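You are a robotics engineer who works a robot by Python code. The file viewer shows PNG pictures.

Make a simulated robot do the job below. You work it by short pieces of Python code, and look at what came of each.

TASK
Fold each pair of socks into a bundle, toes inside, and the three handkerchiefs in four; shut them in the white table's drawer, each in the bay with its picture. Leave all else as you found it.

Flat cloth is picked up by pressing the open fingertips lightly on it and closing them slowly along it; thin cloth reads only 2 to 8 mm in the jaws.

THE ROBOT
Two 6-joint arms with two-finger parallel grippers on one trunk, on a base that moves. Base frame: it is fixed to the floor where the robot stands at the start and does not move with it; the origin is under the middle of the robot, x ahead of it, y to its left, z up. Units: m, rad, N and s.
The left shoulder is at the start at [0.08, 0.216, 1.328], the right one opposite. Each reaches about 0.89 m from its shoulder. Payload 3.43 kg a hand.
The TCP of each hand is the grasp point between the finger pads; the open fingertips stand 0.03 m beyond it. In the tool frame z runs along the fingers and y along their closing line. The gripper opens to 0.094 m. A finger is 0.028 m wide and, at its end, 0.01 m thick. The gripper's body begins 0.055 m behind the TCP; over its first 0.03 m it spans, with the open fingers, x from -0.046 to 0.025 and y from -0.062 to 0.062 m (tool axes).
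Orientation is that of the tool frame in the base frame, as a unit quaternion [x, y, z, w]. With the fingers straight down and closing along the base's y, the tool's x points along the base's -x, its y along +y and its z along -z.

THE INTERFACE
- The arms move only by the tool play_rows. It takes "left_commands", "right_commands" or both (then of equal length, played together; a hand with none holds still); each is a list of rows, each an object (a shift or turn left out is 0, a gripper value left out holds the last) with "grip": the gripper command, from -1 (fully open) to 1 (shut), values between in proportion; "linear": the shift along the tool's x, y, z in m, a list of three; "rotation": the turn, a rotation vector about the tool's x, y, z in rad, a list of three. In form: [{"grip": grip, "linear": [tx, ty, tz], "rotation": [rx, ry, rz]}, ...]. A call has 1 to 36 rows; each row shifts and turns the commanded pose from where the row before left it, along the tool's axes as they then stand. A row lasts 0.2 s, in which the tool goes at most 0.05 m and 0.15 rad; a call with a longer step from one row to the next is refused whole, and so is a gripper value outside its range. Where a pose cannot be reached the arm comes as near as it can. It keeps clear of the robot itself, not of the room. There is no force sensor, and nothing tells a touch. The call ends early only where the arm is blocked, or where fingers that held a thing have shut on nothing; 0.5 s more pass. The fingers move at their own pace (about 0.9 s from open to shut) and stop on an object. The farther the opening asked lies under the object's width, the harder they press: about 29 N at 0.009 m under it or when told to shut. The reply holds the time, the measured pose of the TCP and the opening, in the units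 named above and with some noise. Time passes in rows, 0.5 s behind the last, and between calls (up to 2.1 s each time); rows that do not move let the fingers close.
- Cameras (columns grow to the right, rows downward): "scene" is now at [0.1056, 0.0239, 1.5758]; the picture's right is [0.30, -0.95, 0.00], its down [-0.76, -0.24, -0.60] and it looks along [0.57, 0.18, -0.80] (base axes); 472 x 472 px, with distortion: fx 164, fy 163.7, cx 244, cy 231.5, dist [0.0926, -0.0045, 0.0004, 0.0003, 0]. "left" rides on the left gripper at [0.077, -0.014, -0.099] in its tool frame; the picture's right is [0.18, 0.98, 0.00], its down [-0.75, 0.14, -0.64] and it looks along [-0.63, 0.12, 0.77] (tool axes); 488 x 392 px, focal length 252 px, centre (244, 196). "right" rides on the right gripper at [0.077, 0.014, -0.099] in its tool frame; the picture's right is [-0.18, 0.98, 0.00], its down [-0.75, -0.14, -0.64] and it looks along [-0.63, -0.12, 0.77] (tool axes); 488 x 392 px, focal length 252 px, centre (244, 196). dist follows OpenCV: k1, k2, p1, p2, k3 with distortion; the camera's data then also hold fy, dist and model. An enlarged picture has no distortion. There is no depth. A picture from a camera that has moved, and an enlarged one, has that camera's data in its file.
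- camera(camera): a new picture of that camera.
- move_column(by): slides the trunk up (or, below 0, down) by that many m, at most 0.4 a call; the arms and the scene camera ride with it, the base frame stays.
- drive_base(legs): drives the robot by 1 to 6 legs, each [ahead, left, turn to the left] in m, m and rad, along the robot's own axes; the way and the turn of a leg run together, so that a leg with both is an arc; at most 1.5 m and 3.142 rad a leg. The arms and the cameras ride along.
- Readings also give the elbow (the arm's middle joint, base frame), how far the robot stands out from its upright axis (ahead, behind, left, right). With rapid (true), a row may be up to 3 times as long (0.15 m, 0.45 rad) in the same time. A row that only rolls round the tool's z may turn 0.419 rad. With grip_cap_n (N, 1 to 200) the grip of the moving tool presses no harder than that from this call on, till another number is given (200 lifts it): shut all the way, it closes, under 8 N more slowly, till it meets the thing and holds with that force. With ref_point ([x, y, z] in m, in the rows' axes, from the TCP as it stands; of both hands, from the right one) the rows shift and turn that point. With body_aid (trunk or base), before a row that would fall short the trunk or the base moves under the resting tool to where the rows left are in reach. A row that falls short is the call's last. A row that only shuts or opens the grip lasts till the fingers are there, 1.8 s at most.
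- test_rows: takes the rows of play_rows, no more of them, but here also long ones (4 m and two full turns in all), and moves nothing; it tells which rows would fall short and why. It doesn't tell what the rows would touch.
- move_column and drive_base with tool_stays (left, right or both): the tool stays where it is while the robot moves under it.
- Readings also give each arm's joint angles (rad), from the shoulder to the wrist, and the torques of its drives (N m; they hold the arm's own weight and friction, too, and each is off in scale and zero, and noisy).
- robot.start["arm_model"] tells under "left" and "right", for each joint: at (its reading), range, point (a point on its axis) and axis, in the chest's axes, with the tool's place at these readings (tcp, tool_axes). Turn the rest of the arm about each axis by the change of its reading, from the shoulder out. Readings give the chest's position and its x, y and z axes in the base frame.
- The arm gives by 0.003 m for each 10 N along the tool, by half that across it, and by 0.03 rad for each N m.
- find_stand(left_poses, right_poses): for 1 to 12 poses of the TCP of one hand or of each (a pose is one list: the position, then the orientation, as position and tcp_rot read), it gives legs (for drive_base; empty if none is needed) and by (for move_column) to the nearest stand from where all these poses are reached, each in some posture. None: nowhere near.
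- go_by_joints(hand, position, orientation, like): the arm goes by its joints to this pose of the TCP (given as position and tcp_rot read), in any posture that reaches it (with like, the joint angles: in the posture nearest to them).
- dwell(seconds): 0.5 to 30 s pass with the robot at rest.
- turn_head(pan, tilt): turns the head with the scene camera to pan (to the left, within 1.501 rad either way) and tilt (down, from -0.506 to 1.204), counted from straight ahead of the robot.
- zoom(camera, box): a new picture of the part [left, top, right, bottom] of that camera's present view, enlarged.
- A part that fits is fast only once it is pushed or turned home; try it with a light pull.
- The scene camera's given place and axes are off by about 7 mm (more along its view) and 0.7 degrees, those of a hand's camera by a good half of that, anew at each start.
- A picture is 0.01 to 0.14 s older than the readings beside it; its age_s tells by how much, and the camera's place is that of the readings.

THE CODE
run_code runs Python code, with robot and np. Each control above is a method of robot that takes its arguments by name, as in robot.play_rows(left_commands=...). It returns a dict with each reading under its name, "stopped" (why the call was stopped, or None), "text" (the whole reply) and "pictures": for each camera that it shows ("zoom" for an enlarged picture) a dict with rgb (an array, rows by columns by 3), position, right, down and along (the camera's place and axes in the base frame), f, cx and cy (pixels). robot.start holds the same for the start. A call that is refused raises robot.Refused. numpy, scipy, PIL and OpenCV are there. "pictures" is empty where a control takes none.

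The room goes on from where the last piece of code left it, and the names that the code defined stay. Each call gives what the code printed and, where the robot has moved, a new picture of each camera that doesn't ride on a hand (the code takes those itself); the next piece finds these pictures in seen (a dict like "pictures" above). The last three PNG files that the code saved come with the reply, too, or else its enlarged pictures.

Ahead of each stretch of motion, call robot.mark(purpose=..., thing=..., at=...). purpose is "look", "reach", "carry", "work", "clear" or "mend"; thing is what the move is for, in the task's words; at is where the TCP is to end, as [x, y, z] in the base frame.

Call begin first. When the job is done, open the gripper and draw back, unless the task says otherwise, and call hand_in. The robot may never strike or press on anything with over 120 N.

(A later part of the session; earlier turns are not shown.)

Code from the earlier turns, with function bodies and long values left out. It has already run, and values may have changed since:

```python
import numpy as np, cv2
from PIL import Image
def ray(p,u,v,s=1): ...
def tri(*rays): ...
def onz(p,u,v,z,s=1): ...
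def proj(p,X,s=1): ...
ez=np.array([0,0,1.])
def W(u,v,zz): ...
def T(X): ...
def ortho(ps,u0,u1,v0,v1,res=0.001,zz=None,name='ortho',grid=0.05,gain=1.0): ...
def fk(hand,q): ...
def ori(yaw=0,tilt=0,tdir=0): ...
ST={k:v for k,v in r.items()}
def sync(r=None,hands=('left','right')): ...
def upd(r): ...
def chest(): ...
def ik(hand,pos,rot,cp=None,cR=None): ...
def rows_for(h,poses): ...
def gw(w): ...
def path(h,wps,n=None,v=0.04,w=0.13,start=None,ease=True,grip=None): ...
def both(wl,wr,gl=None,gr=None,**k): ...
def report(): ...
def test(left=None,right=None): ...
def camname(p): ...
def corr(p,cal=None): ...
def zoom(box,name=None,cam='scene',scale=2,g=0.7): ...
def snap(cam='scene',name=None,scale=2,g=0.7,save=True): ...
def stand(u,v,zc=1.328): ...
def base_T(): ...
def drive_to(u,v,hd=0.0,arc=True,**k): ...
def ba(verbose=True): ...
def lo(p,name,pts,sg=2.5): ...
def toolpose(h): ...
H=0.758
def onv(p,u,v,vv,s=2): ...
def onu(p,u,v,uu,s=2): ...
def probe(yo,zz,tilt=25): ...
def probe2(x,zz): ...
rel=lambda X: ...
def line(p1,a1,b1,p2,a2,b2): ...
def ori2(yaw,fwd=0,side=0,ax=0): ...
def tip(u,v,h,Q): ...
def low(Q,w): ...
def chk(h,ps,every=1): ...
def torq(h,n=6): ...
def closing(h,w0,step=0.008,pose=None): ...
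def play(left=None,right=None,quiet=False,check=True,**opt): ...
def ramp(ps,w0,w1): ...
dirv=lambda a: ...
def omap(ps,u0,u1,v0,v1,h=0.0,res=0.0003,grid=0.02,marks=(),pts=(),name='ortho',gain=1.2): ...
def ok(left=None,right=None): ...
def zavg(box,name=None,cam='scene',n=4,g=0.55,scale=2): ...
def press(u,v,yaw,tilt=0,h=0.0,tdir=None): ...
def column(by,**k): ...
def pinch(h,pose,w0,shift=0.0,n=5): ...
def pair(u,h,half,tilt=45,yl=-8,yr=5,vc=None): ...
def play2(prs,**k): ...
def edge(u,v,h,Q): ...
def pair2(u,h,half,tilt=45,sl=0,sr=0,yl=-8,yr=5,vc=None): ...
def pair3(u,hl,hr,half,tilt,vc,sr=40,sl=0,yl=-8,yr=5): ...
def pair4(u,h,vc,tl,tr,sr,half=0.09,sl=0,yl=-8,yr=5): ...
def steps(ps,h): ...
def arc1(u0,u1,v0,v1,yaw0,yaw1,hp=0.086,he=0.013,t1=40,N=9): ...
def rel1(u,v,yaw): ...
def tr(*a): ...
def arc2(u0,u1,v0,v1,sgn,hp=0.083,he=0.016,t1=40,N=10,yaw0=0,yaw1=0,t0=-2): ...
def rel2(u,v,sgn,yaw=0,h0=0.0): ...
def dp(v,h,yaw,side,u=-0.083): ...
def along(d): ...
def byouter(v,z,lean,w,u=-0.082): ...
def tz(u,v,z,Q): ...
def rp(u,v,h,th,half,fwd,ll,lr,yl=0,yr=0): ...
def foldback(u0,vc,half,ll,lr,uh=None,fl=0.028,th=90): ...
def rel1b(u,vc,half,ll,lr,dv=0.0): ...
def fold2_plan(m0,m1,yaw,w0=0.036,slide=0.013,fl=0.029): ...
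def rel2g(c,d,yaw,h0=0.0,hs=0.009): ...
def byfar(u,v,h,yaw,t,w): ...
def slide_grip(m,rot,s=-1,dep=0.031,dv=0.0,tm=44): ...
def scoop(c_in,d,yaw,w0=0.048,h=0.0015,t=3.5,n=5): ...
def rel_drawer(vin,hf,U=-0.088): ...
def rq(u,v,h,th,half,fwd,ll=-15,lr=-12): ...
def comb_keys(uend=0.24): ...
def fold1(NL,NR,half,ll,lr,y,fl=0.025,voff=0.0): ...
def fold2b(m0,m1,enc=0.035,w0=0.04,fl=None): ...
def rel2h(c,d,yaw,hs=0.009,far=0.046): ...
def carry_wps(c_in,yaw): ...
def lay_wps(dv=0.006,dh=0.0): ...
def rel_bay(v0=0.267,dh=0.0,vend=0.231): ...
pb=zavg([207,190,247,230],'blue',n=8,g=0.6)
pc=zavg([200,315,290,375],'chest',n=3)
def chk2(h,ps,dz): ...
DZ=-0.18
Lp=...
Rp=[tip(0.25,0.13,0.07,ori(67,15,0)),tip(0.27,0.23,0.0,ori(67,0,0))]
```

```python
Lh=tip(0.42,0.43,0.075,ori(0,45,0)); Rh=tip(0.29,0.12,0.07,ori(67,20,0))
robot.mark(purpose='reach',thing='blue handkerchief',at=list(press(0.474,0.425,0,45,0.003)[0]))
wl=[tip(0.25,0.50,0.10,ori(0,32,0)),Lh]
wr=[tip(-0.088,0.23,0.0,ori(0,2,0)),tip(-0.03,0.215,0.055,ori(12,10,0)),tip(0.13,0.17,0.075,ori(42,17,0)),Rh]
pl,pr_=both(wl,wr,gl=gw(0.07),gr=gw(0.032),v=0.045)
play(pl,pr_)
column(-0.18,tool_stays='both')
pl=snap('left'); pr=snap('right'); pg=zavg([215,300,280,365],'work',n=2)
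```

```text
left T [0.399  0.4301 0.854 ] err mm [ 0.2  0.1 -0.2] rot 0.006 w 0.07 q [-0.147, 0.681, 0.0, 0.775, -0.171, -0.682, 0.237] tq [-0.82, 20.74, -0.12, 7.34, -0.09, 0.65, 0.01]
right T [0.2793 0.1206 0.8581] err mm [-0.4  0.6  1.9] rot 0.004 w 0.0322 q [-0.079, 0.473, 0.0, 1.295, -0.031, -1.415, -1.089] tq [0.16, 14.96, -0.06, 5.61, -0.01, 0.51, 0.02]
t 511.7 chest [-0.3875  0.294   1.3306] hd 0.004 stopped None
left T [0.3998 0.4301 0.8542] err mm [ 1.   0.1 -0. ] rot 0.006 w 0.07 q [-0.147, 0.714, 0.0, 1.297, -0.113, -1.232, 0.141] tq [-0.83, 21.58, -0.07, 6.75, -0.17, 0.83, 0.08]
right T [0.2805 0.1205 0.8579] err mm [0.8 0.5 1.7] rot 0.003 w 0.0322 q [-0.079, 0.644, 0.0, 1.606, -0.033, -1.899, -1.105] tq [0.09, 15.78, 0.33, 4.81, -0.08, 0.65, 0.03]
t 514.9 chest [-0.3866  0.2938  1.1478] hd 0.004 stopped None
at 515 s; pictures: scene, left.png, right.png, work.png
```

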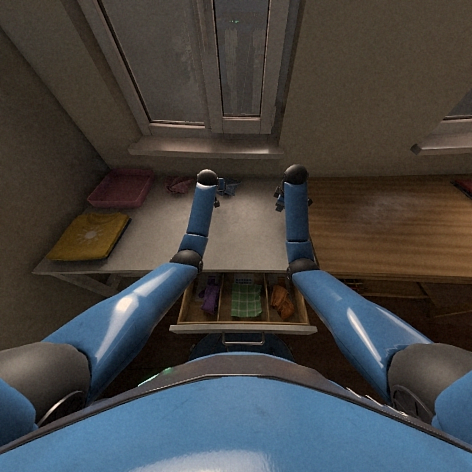

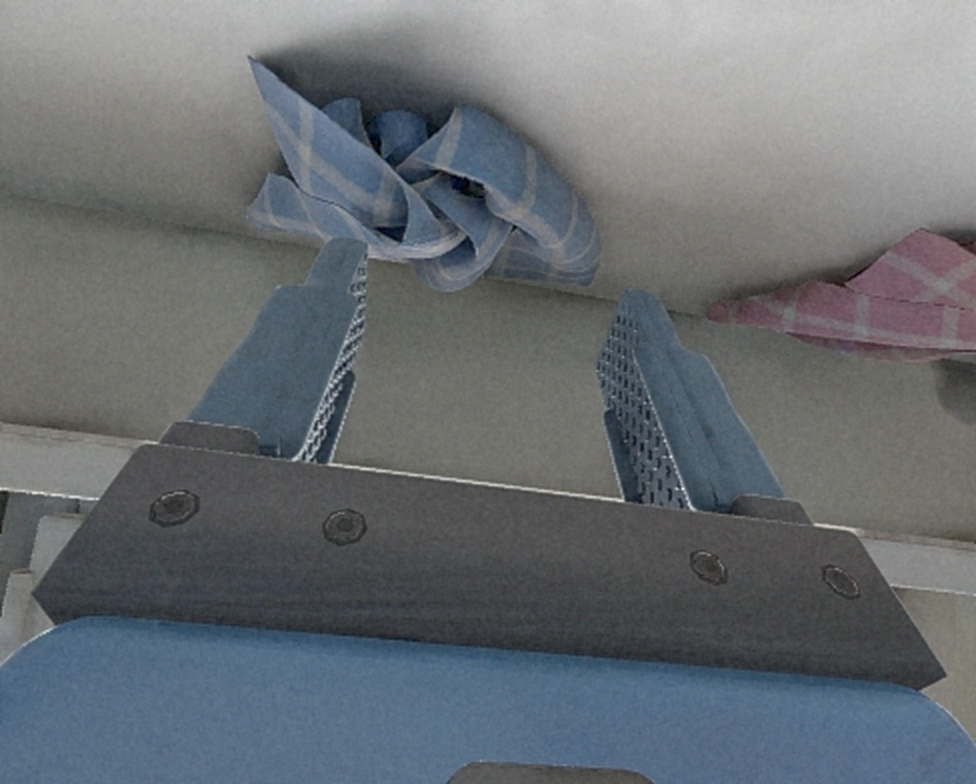

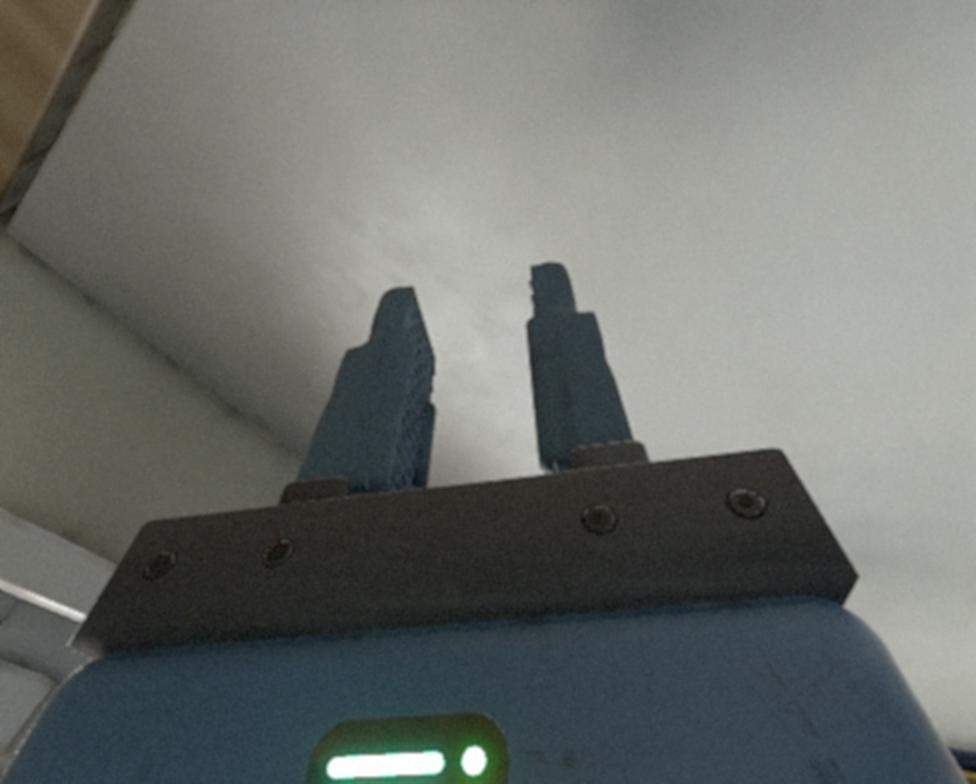

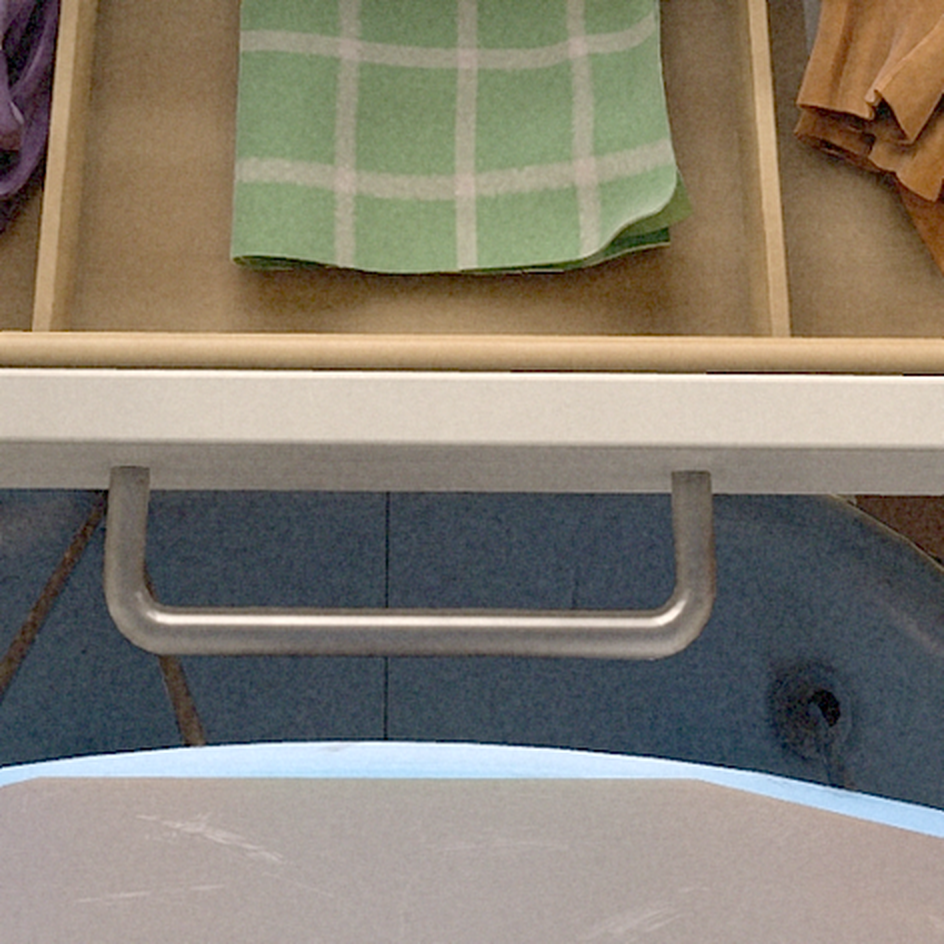

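```python
zl=zavg([110,10,320,178],'zl','left',n=4,g=0.7)
im=Image.open('zl.png').rotate(180); im.save('zl_up.png')
pg=zavg([222,268,272,326],'bay',n=3)
```

```text
at 515 s; pictures: zl.png, zl_up.png, bay.png
```

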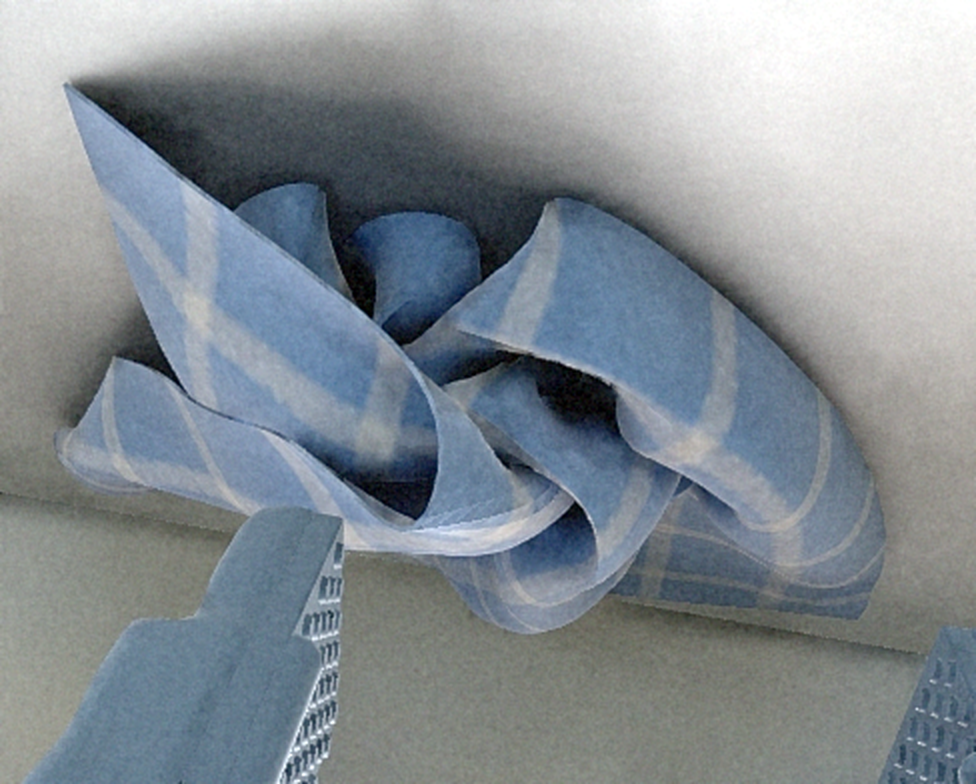

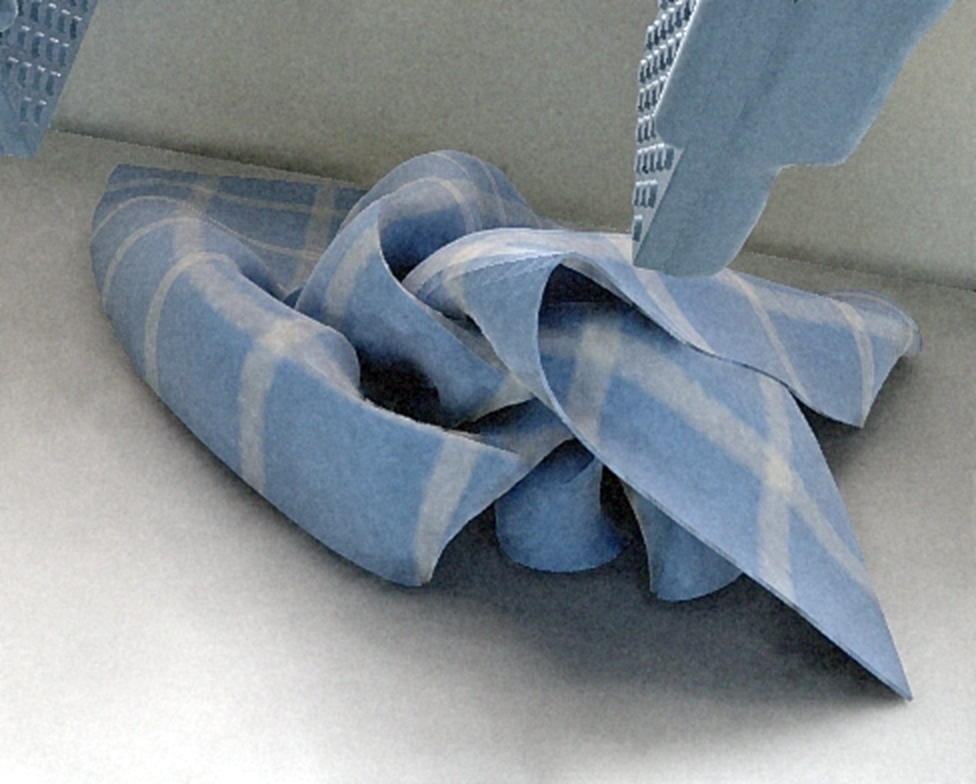

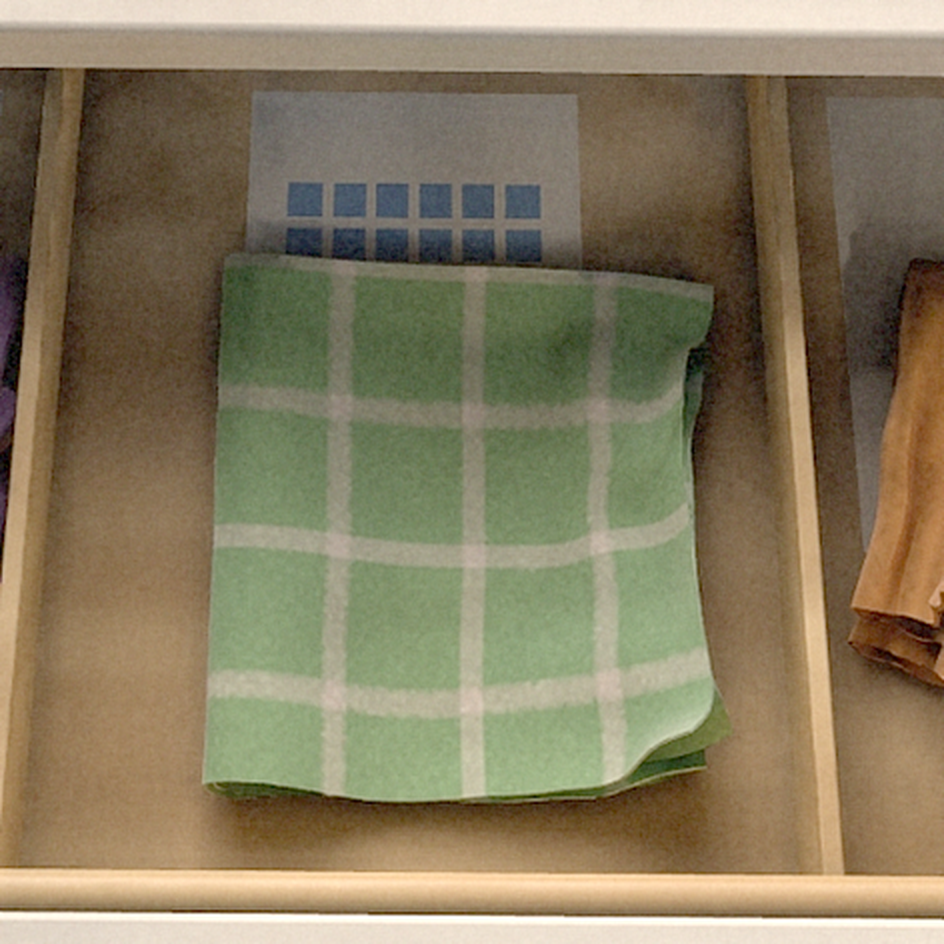

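```python
for nm,a,b in (('A',(66,84),(672,652)),('leftfold',(700,445),(325,545)),('leftfold2',(785,522),(253,483)),('Aflap1',(198,312),(607,560)),('Aflap2',(378,440),(497,535)),('top',(530,515),(415,505)),('ridge',(545,605),(405,397)),('nearleft',(555,198),(425,648)),('topedge',(425,528),(465,518)),('B6',(115,357),(725,457)),('B',(55,440),(817,340)),('C',(862,618),(133,258)),('leftlip',(457,330),(465,588))):
    print(nm,tr((zl,*a),(pb,*b)))
```

```text
A (array([0.44 , 0.344, 0.758]), 0.0011)
leftfold (array([0.45 , 0.439, 0.787]), 0.0008)
leftfold2 (array([0.474, 0.46 , 0.787]), 0.0002)
Aflap1 (array([0.454, 0.362, 0.78 ]), 0.0009)
Aflap2 (array([0.447, 0.391, 0.797]), 0.0013)
top (array([0.453, 0.414, 0.802]), 0.0017)
ridge (array([0.492, 0.419, 0.803]), 0.0015)
nearleft (array([0.435, 0.412, 0.764]), 0.0006)
topedge (array([0.44 , 0.399, 0.811]), 0.0022)
B6 (array([0.51 , 0.332, 0.763]), 0.0011)
B (array([0.556, 0.306, 0.764]), 0.0007)
C (array([0.59 , 0.511, 0.761]), 0.0006)
leftlip (array([0.441, 0.401, 0.781]), 0.0011)
at 515 s; pictures: none, as the robot has not moved
```

```python
G=press(0.464,0.413,0,45,0.005)
pa=path('left',[tip(0.458,0.416,0.068,ori(0,45,0)),tip(0.473,0.413,0.04,ori(0,45,0)),G],v=0.025)
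rows=[[*G,gw(0.05)],[*G,gw(0.03)],[*G,None],[*G,None]]
play(left=pa+rows)
robot.mark(purpose='carry',thing='blue handkerchief',at=list(press(0.18,0.32,0,25,0.005)[0]))
pd_=path('left',[press(0.33,0.37,0,36,0.005),press(0.18,0.32,0,25,0.005)],v=0.028)
print(len(pd_))
play(left=pd_[:5]); rest=pd_[5:]
pl=snap('left'); ps=zavg([195,165,265,235],'work')
```

```text
left T [0.4528 0.4132 0.7945] err mm [0.1 0.2 0.4] rot 0.006 w 0.0298 q [-0.161, 0.881, 0.0, 0.784, -0.147, -0.888, 0.208] tq [-0.71, 23.14, -0.1, 6.43, -0.23, 0.5, 0.05]
right T [0.2803 0.1205 0.8575] err mm [0.6 0.5 1.3] rot 0.003 w 0.0322 q [-0.079, 0.642, 0.0, 1.606, -0.033, -1.897, -1.105] tq [-0.11, 16.06, 0.12, 4.79, -0.12, 0.56, 0.03]
t 518.4 chest [-0.3871  0.2937  1.1478] hd 0.004 stopped None
12
left T [0.3409 0.3761 0.7956] err mm [0.1 0.2 0.2] rot 0.013 w 0.0298 q [-0.257, 0.593, 0.0, 1.375, -0.162, -1.33, 0.244] tq [-0.53, 18.37, -0.12, 5.89, -0.04, 0.26, -0.01]
right T [0.2801 0.1205 0.8577] err mm [0.4 0.5 1.5] rot 0.003 w 0.0322 q [-0.079, 0.642, 0.0, 1.604, -0.033, -1.897, -1.105] tq [-0.37, 15.7, -0.03, 5.08, -0.11, 0.58, 0.02]
t 519.9 chest [-0.3872  0.2938  1.1478] hd 0.004 stopped None
at 520 s; pictures: scene, left.png, work.png
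```

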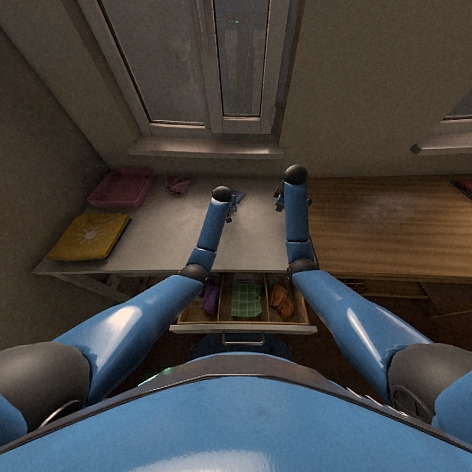

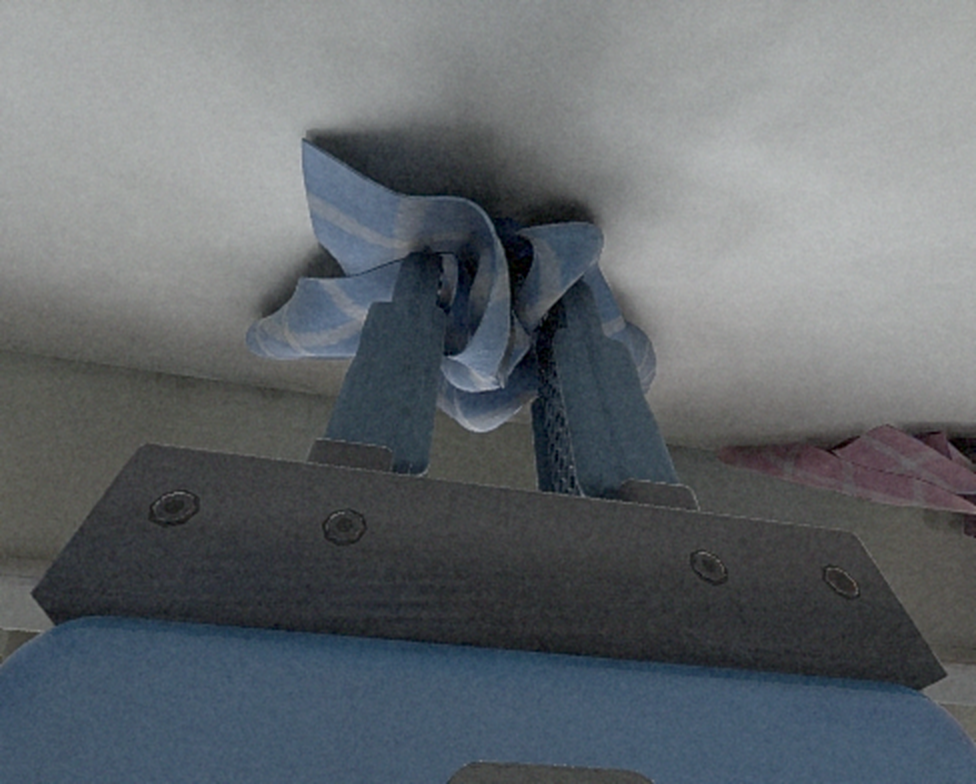

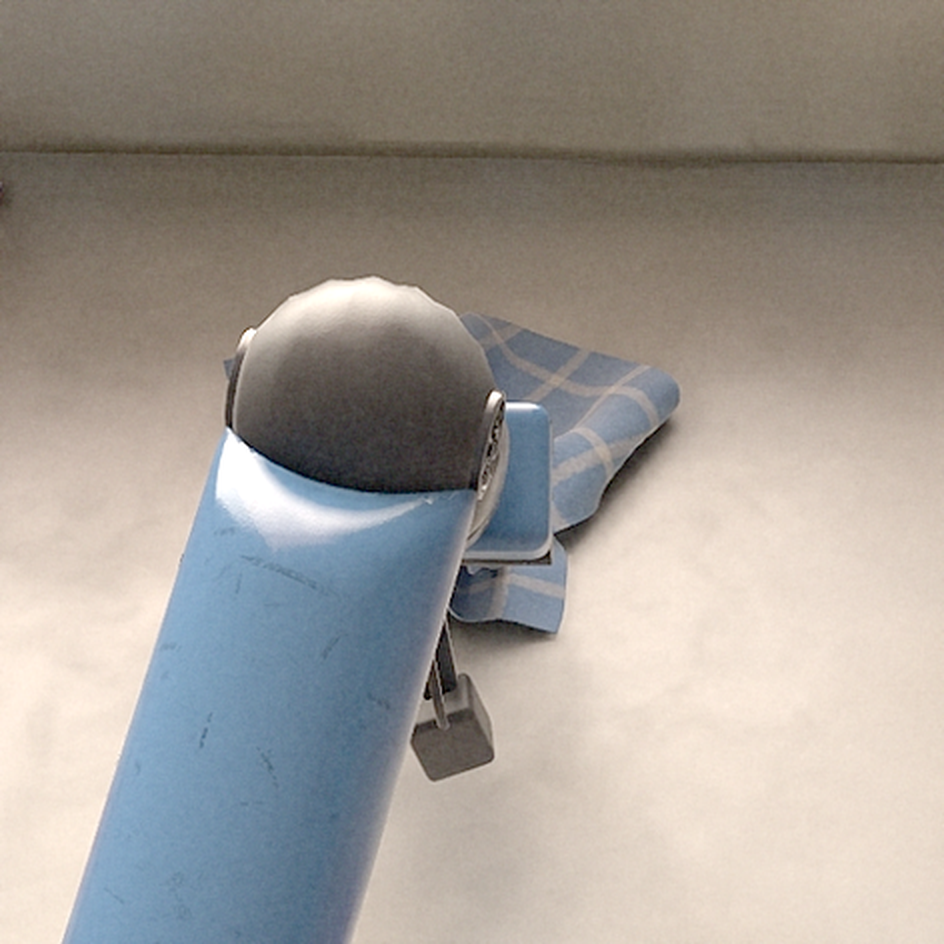

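```python
play(left=rest)
Lh=tip(0.295,0.44,0.07,ori(95,16,0))
robot.mark(purpose='reach',thing='blue handkerchief',at=list(Lh[0]))
up=[[*press(0.18,0.32,0,25,0.009),gw(0.05)],[*press(0.18,0.32,0,26,0.018),None],[*press(0.18,0.32,0,27,0.035),None],[*press(0.185,0.322,0,28,0.06),None]]
pa=path('left',[tip(0.23,0.36,0.085,ori(35,26,0)),Lh],start=up[-1][:2],v=0.04,w=0.145)
pa[3][2]=gw(0.032)
play(left=up+pa)
pl=snap('left'); pr=snap('right'); ps=zavg([200,185,280,255],'work')
```

```text
left T [0.1797 0.3199 0.7962] err mm [-0.3 -0.1  0.1] rot 0.005 w 0.0296 q [-0.447, 0.368, 0.0, 1.836, -0.19, -1.798, 0.367] tq [-1.14, 13.12, -0.06, 4.71, 0.11, 0.0, 0.07]
right T [0.2801 0.1206 0.8576] err mm [0.4 0.6 1.4] rot 0.003 w 0.0322 q [-0.079, 0.642, 0.0, 1.604, -0.033, -1.897, -1.105] tq [-0.09, 15.61, -0.13, 5.19, -0.07, 0.6, 0.03]
t 521.9 chest [-0.3872  0.2939  1.1478] hd 0.004 stopped None
left T [0.2872 0.4399 0.856 ] err mm [ 0.5 -0.1 -0.8] rot 0.005 w 0.0316 q [-0.134, 0.709, 0.0, 1.489, -0.042, -1.92, 1.773] tq [-0.96, 19.94, -0.06, 6.35, -0.17, 0.22, 0.01]
right T [0.2804 0.1205 0.8574] err mm [0.7 0.5 1.2] rot 0.003 w 0.0322 q [-0.079, 0.642, 0.0, 1.606, -0.033, -1.897, -1.105] tq [0.08, 15.94, 0.4, 4.9, -0.05, 0.56, -0.02]
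t 525.8 chest [-0.3868  0.2938  1.1478] hd 0.004 stopped None
at 526 s; pictures: scene, left.png, right.png, work.png
```

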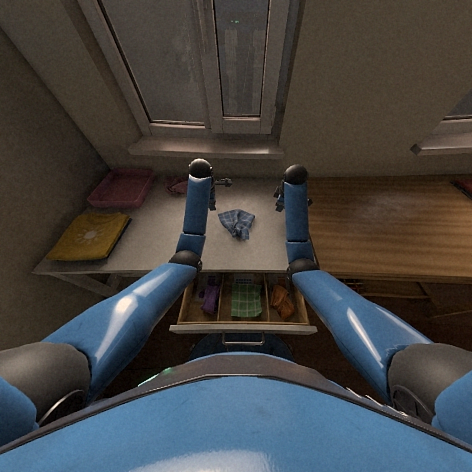

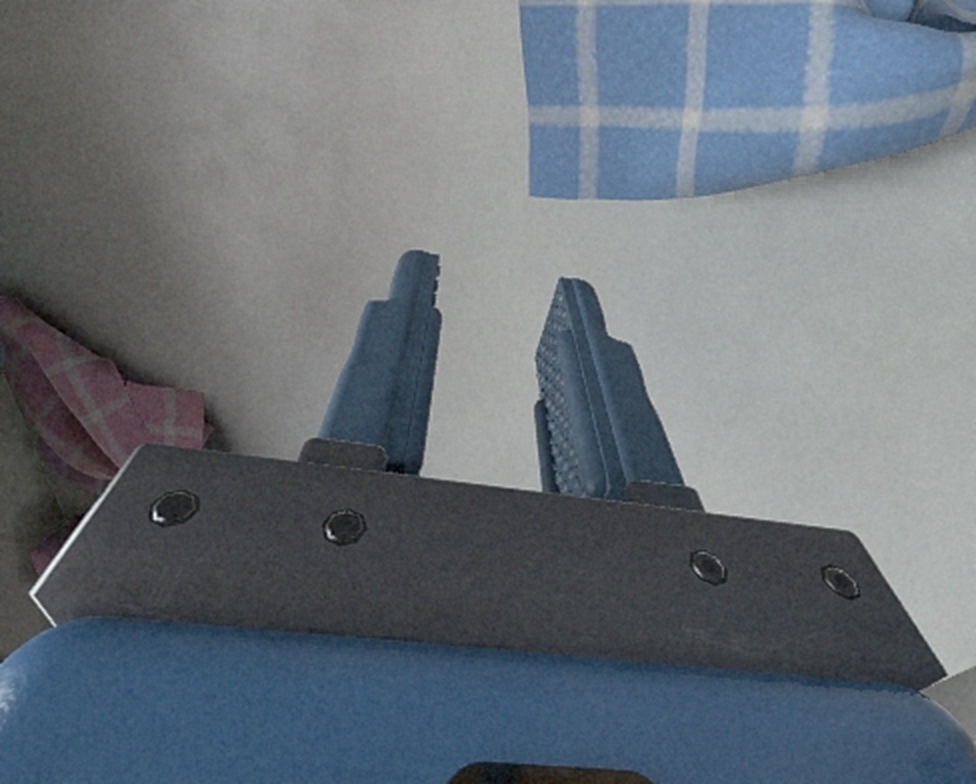

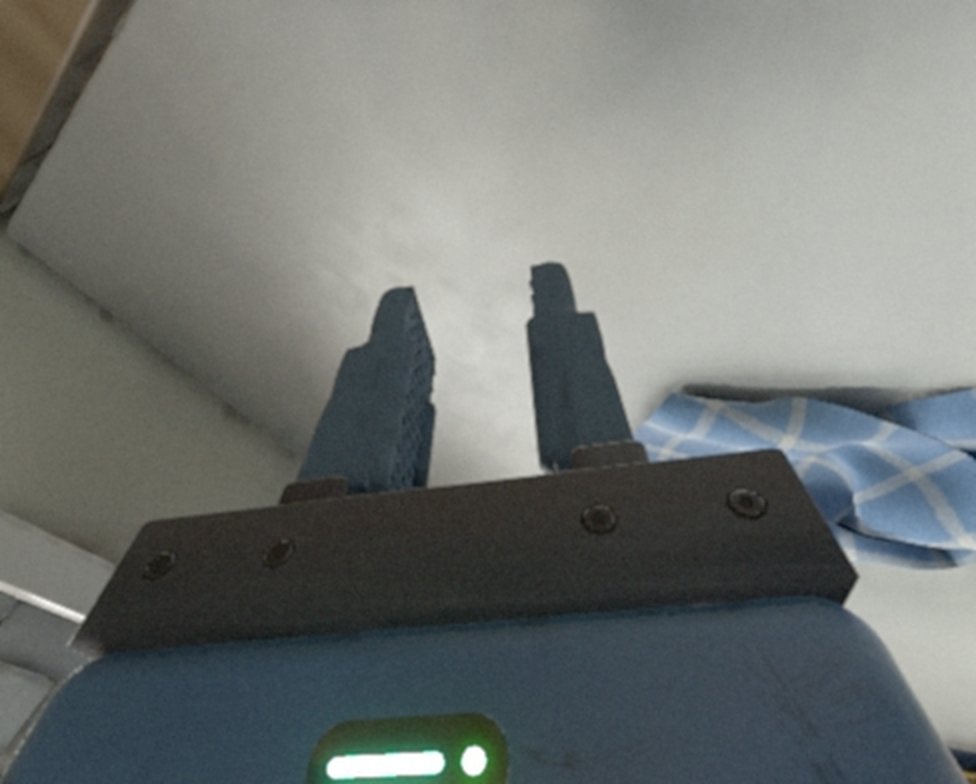

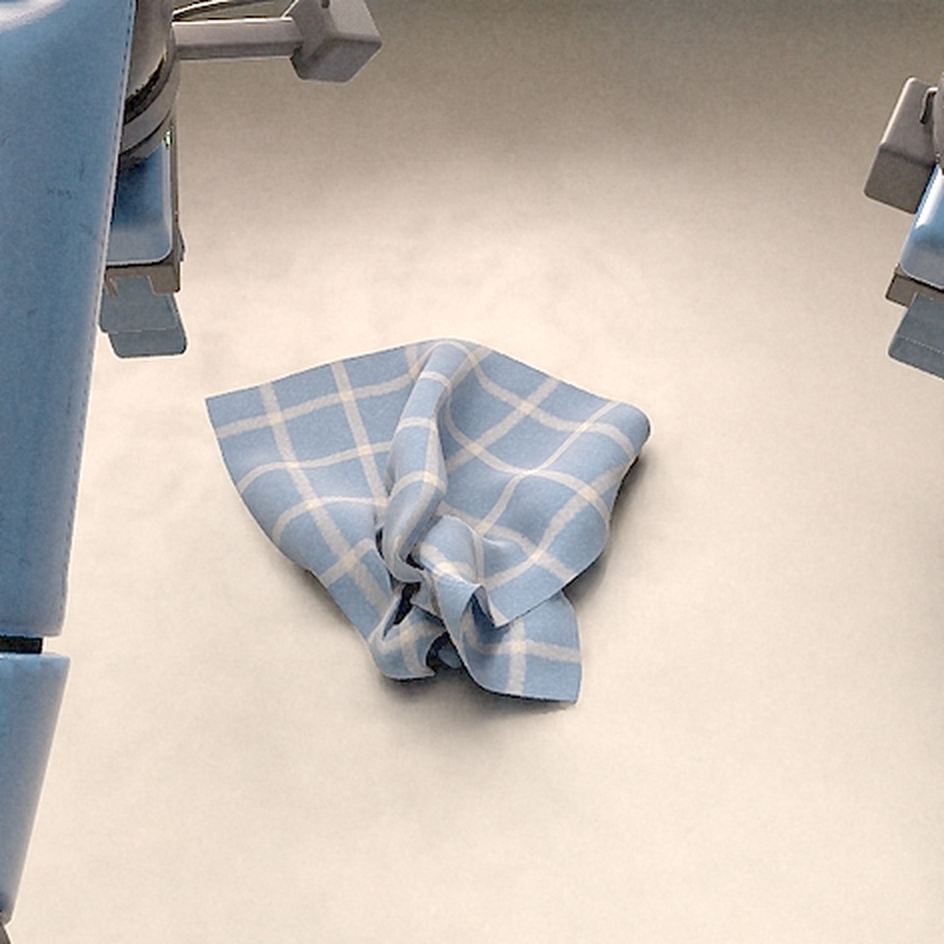

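```python
pz=zavg([236,205,262,231],'zb',n=6,g=0.8)
zr=zavg([300,170,488,310],'zr','right',n=3,g=0.8)
f=omap([ps],0.12,0.36,0.17,0.46,0.004,name='ortho')
print('C',tr((pl,529,196),(ps,205,399)))
```

```text
C (array([0.303, 0.427, 0.758]), 0.0008)
at 526 s; pictures: zb.png, zr.png, ortho.png
```

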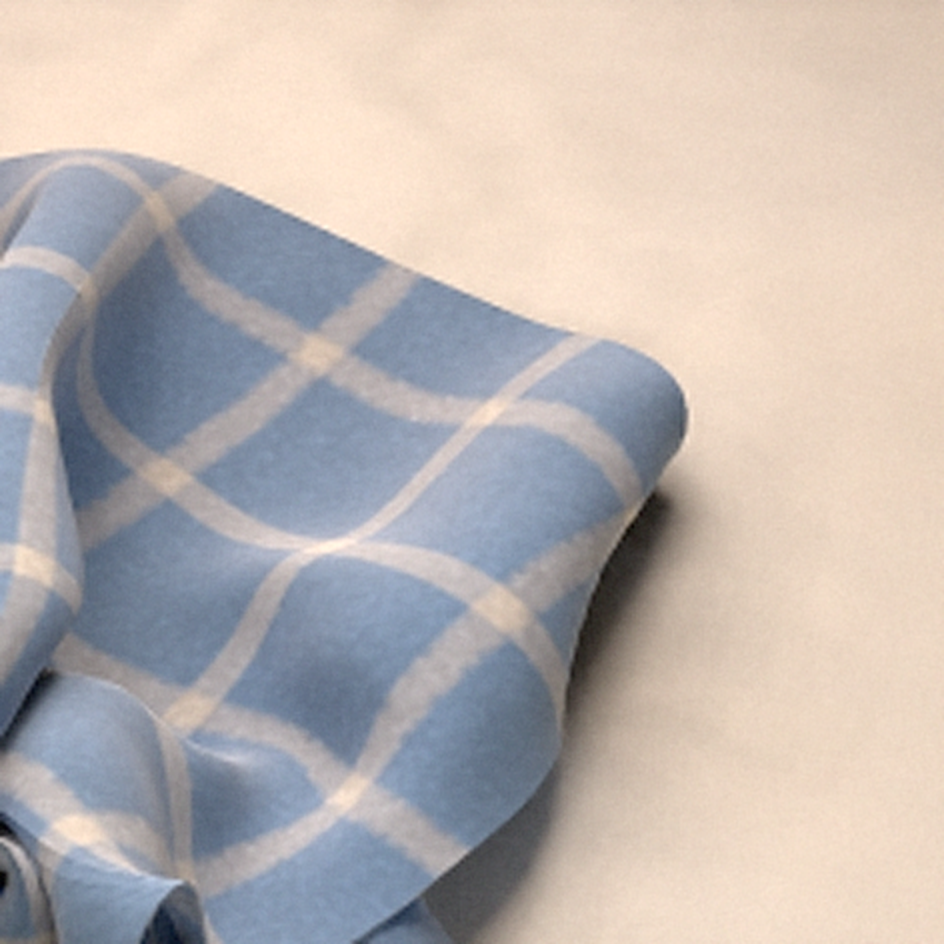

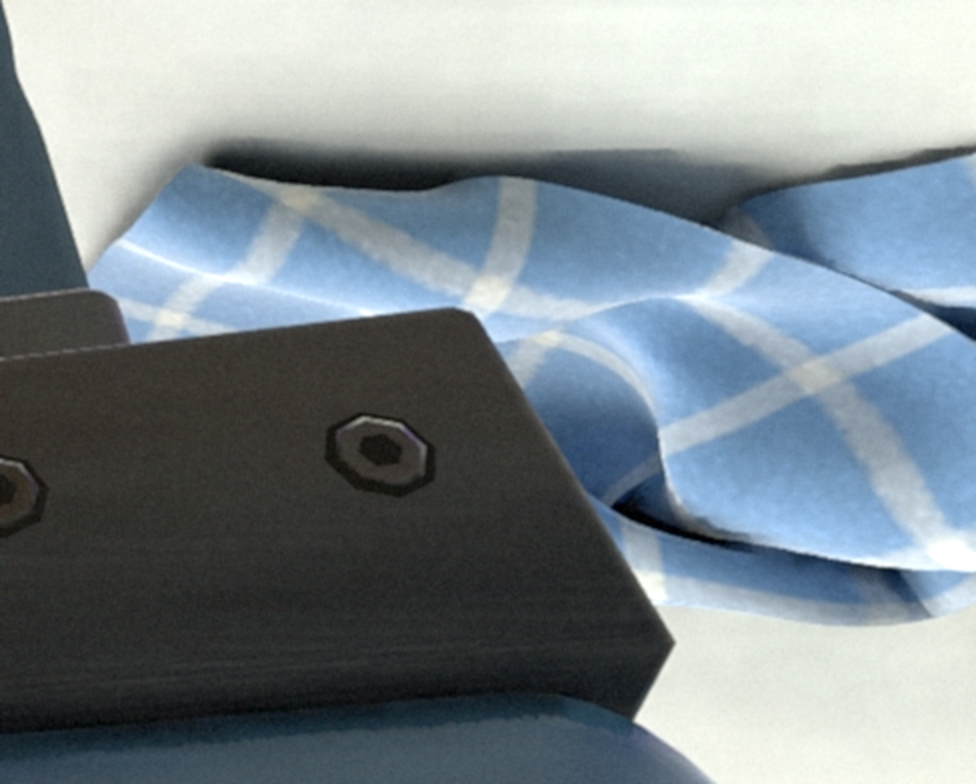

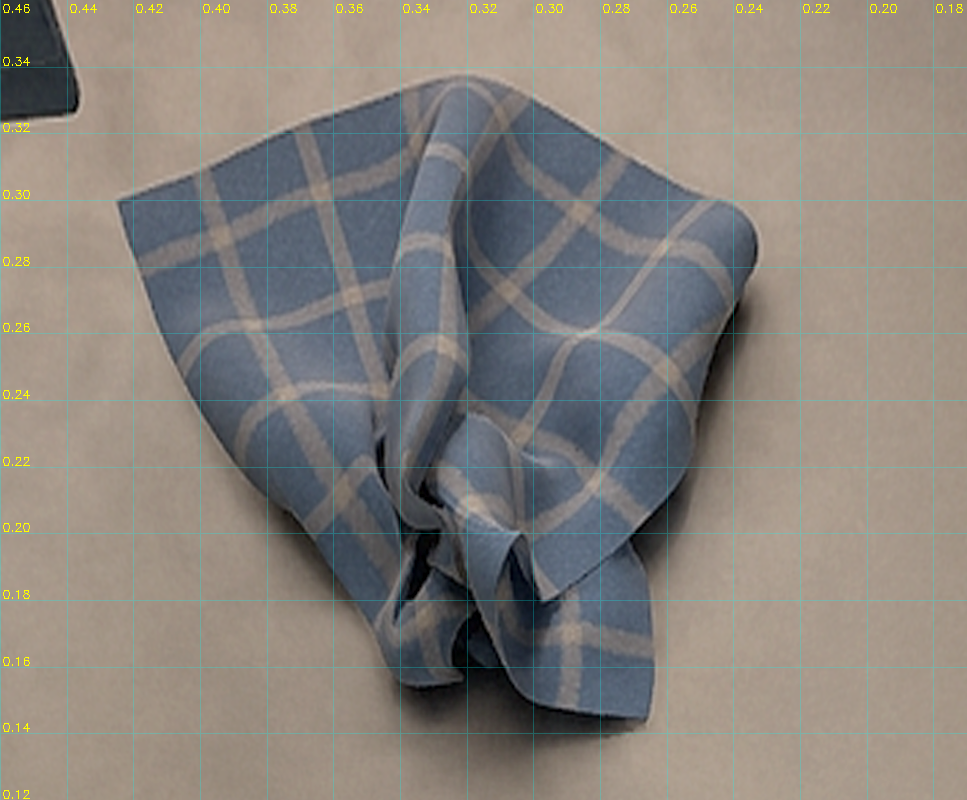

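```python
Cc=T(onz(pl,529,196,H+0.001,2))[:2]; e2=T(onz(pl,522,40,H+0.001,2))[:2]
def corner_pinch(Cc,e2,hand,w0=0.032,along=0.017,out=0.004):
    """Cc corner, e2 a point on the far edge toward the other hand"""
    e=(e2-Cc)/np.linalg.norm(e2-Cc); el=-e if hand=='left' else e
    th=np.degrees(np.arctan2(el[1],el[0])); nin=np.array([-el[1],el[0]])
    return Cc+along*e+(w0/2-out)*nin,th
c,th=corner_pinch(Cc,e2,'left'); print(Cc,c,th)
PL=tip(*c,0.0005,ori(th,0,0))
robot.mark(purpose='reach',thing='blue handkerchief',at=list(PL[0]))
pa=path('left',[tip(c[0],c[1]+0.006,0.03,ori(th-3,5,0)),tip(*c,0.008,ori(th,0,0))],v=0.03)
play(left=pa)
pl=snap('left'); f=omap([pl],0.24,0.36,0.35,0.47,0.001,marks=[(PL,0.032)])
```

```text
[0.3033 0.427 ] [0.2986 0.4068] 112.19820573472548
left T [0.2991 0.4069 0.795 ] err mm [ 0.5  0.1 -1. ] rot 0.006 w 0.0316 q [-0.173, 0.867, 0.0, 1.004, 0.0, -1.866, 2.131] tq [-0.63, 22.46, -0.06, 6.72, 0.04, -0.06, 0.0]
right T [0.2804 0.1205 0.8573] err mm [0.7 0.5 1.1] rot 0.003 w 0.0322 q [-0.079, 0.642, 0.0, 1.606, -0.033, -1.897, -1.105] tq [-0.12, 16.12, -0.11, 4.8, -0.07, 0.55, 0.04]
t 527.2 chest [-0.3868  0.2939  1.1478] hd 0.004 stopped None
at 527 s; pictures: scene, left.png, ortho.png
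```

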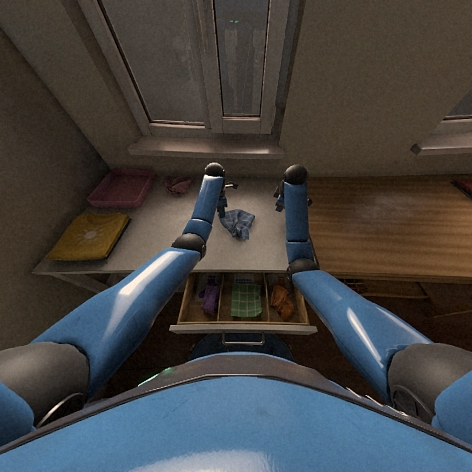

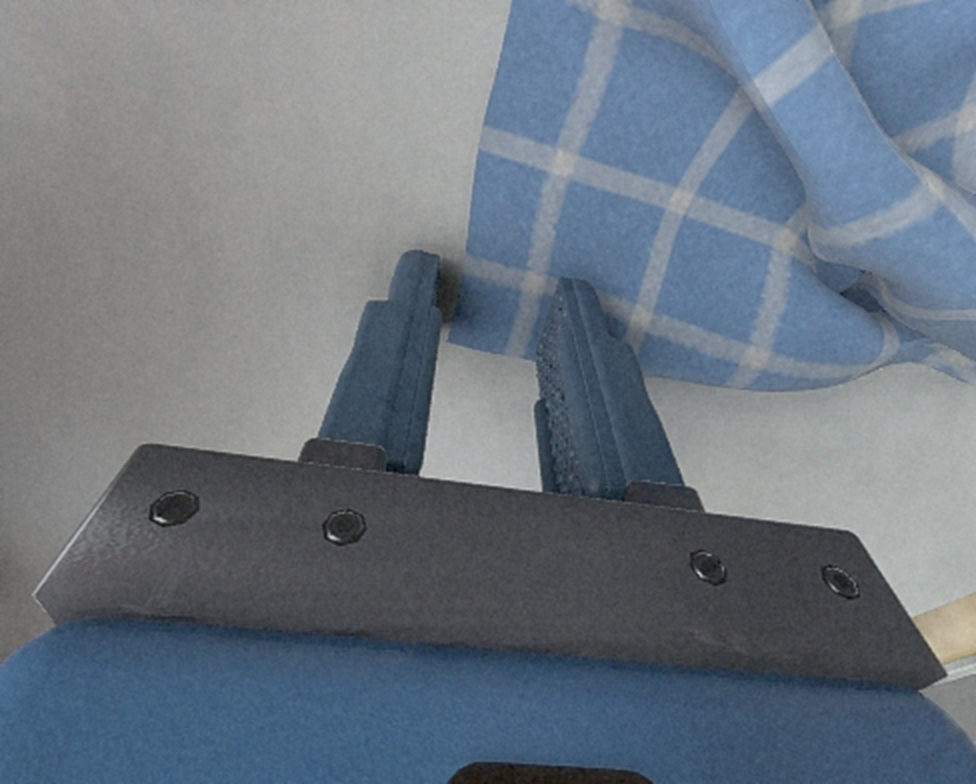

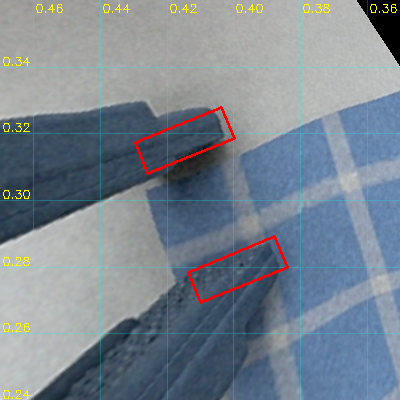

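```python
rows=[[*PL,None]]+pinch('left',PL,0.032,0,3)
play(left=rows)
E=tip(0.295,0.478,0.012,ori(100,0,0))
robot.mark(purpose='work',thing='blue handkerchief',at=list(E[0]))
play(left=path('left',[tip(0.297,0.42,0.008,ori(110,0,0)),E],v=0.02))
pl=snap('left'); pr=snap('right'); ps=zavg([205,195,270,250],'work')
```

```text
left T [0.2985 0.4065 0.791 ] err mm [-0.1 -0.2  2.5] rot 0.005 w 0.002 q [-0.173, 0.867, 0.0, 0.988, 0.002, -1.855, 2.131] tq [-0.71, 18.97, -0.08, 4.88, -0.08, 0.28, 0.04]
right T [0.2795 0.1204 0.8581] err mm [-0.3  0.4  1.9] rot 0.003 w 0.0322 q [-0.079, 0.642, 0.0, 1.607, -0.033, -1.899, -1.105] tq [0.09, 15.99, -0.17, 4.94, -0.1, 0.55, 0.0]
t 529.3 chest [-0.3877  0.2937  1.1478] hd 0.004 stopped None
left T [0.2955 0.4785 0.7994] err mm [ 0.5  0.5 -0.6] rot 0.006 w 0.002 q [-0.058, 0.831, 0.0, 1.089, -0.003, -1.918, 1.801] tq [-1.27, 22.97, -0.07, 6.24, -0.13, 0.03, 0.07]
right T [0.2802 0.1204 0.8576] err mm [0.4 0.4 1.4] rot 0.003 w 0.0322 q [-0.079, 0.642, 0.0, 1.607, -0.033, -1.899, -1.105] tq [-0.27, 15.94, 0.09, 4.91, -0.1, 0.52, 0.01]
t 530.9 chest [-0.3867  0.2938  1.1478] hd 0.004 stopped None
at 531 s; pictures: scene, left.png, right.png, work.png
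```

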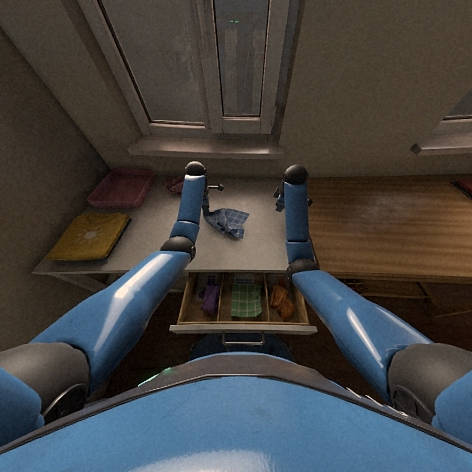

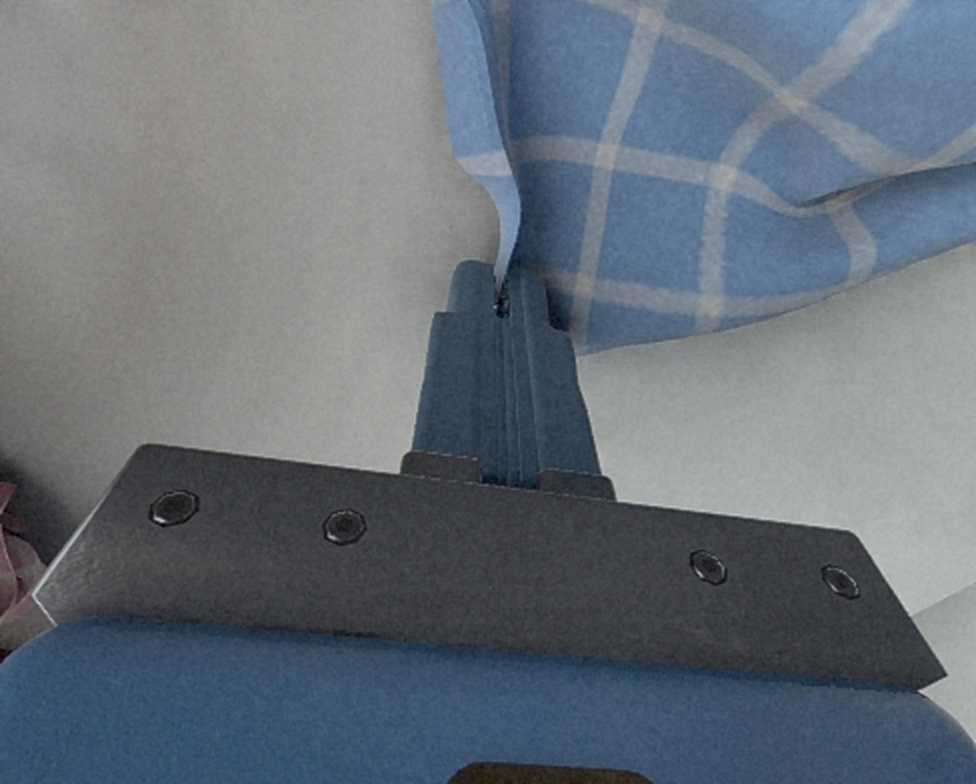

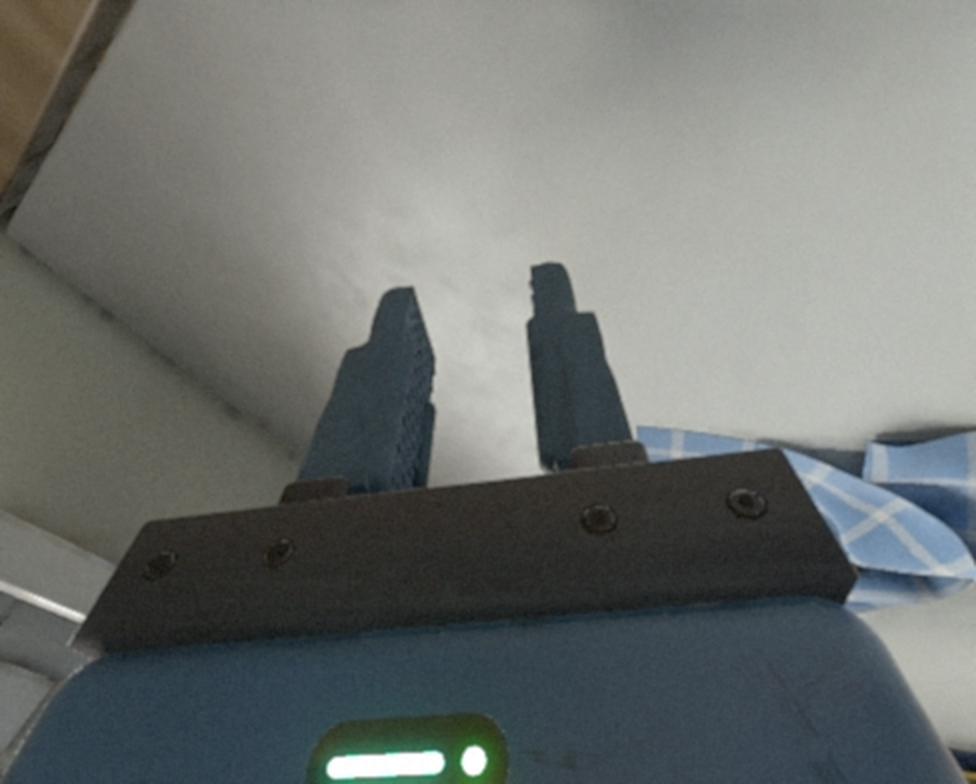

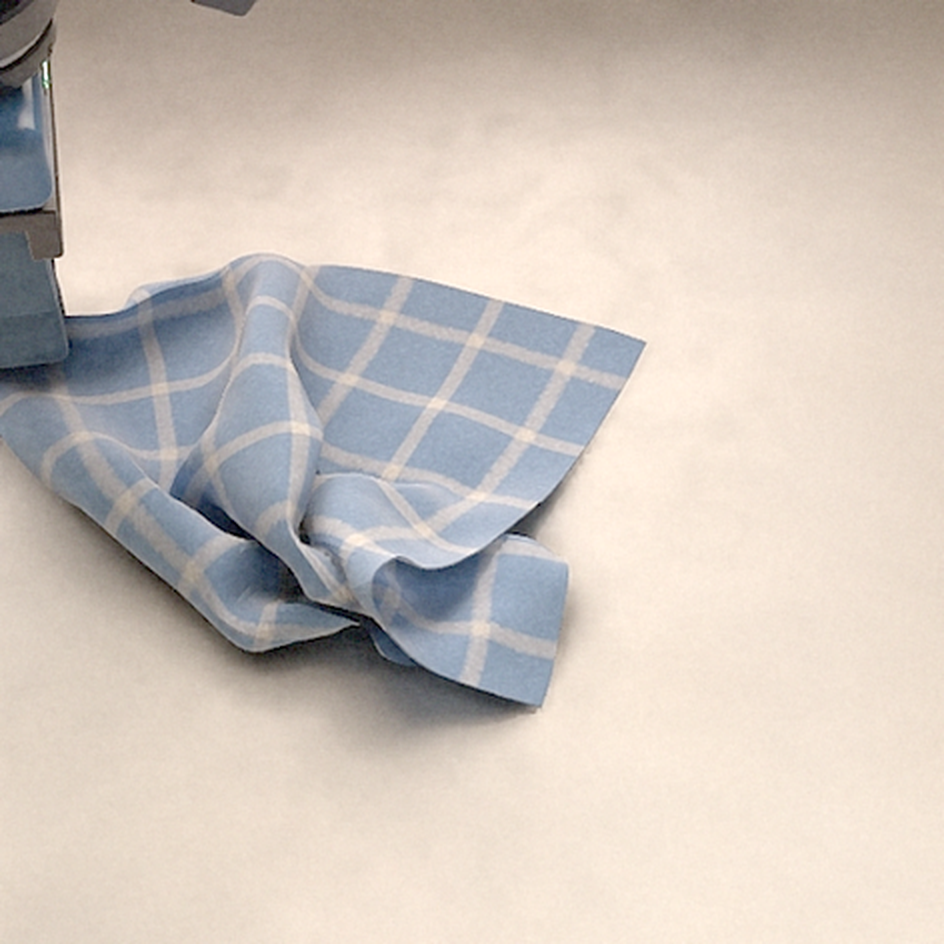

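```python
Bc=T(onz(ps,646,343,H+0.001,2))[:2]; e2=T(onz(ps,540,312,H+0.001,2))[:2]
print(tr((pr,637,427),(ps,646,343)))
c,th=corner_pinch(Bc,e2,'right'); print(Bc,c,th)
PR=tip(*c,0.0005,ori(th,0,0))
robot.mark(purpose='reach',thing='blue handkerchief',at=list(PR[0]))
pa=path('right',[tip(c[0],c[1]-0.035,0.035,ori(th,6,0)),tip(*c,0.008,ori(th,0,0))],v=0.035)
play(right=pa)
pr=snap('right'); f=omap([pr],0.22,0.34,0.2,0.32,0.001,marks=[(PR,0.032)])
```

```text
(array([0.305, 0.261, 0.76 ]), 0.0001)
[0.3063 0.2605] [0.3012 0.2806] 69.08659333064759
left T [0.2954 0.4783 0.7994] err mm [ 0.4  0.3 -0.6] rot 0.005 w 0.002 q [-0.058, 0.831, 0.0, 1.089, -0.003, -1.918, 1.801] tq [-0.85, 22.8, -0.07, 6.33, -0.05, 0.0, 0.03]
right T [0.3007 0.2812 0.7968] err mm [-0.5  0.6  0.8] rot 0.005 w 0.0322 q [-0.319, 0.977, 0.0, 0.791, -0.005, -1.77, -0.885] tq [0.42, 19.29, -0.26, 5.51, 0.06, 0.06, -0.06]
t 532.7 chest [-0.3868  0.2938  1.1478] hd 0.004 stopped None
at 533 s; pictures: scene, right.png, ortho.png
```

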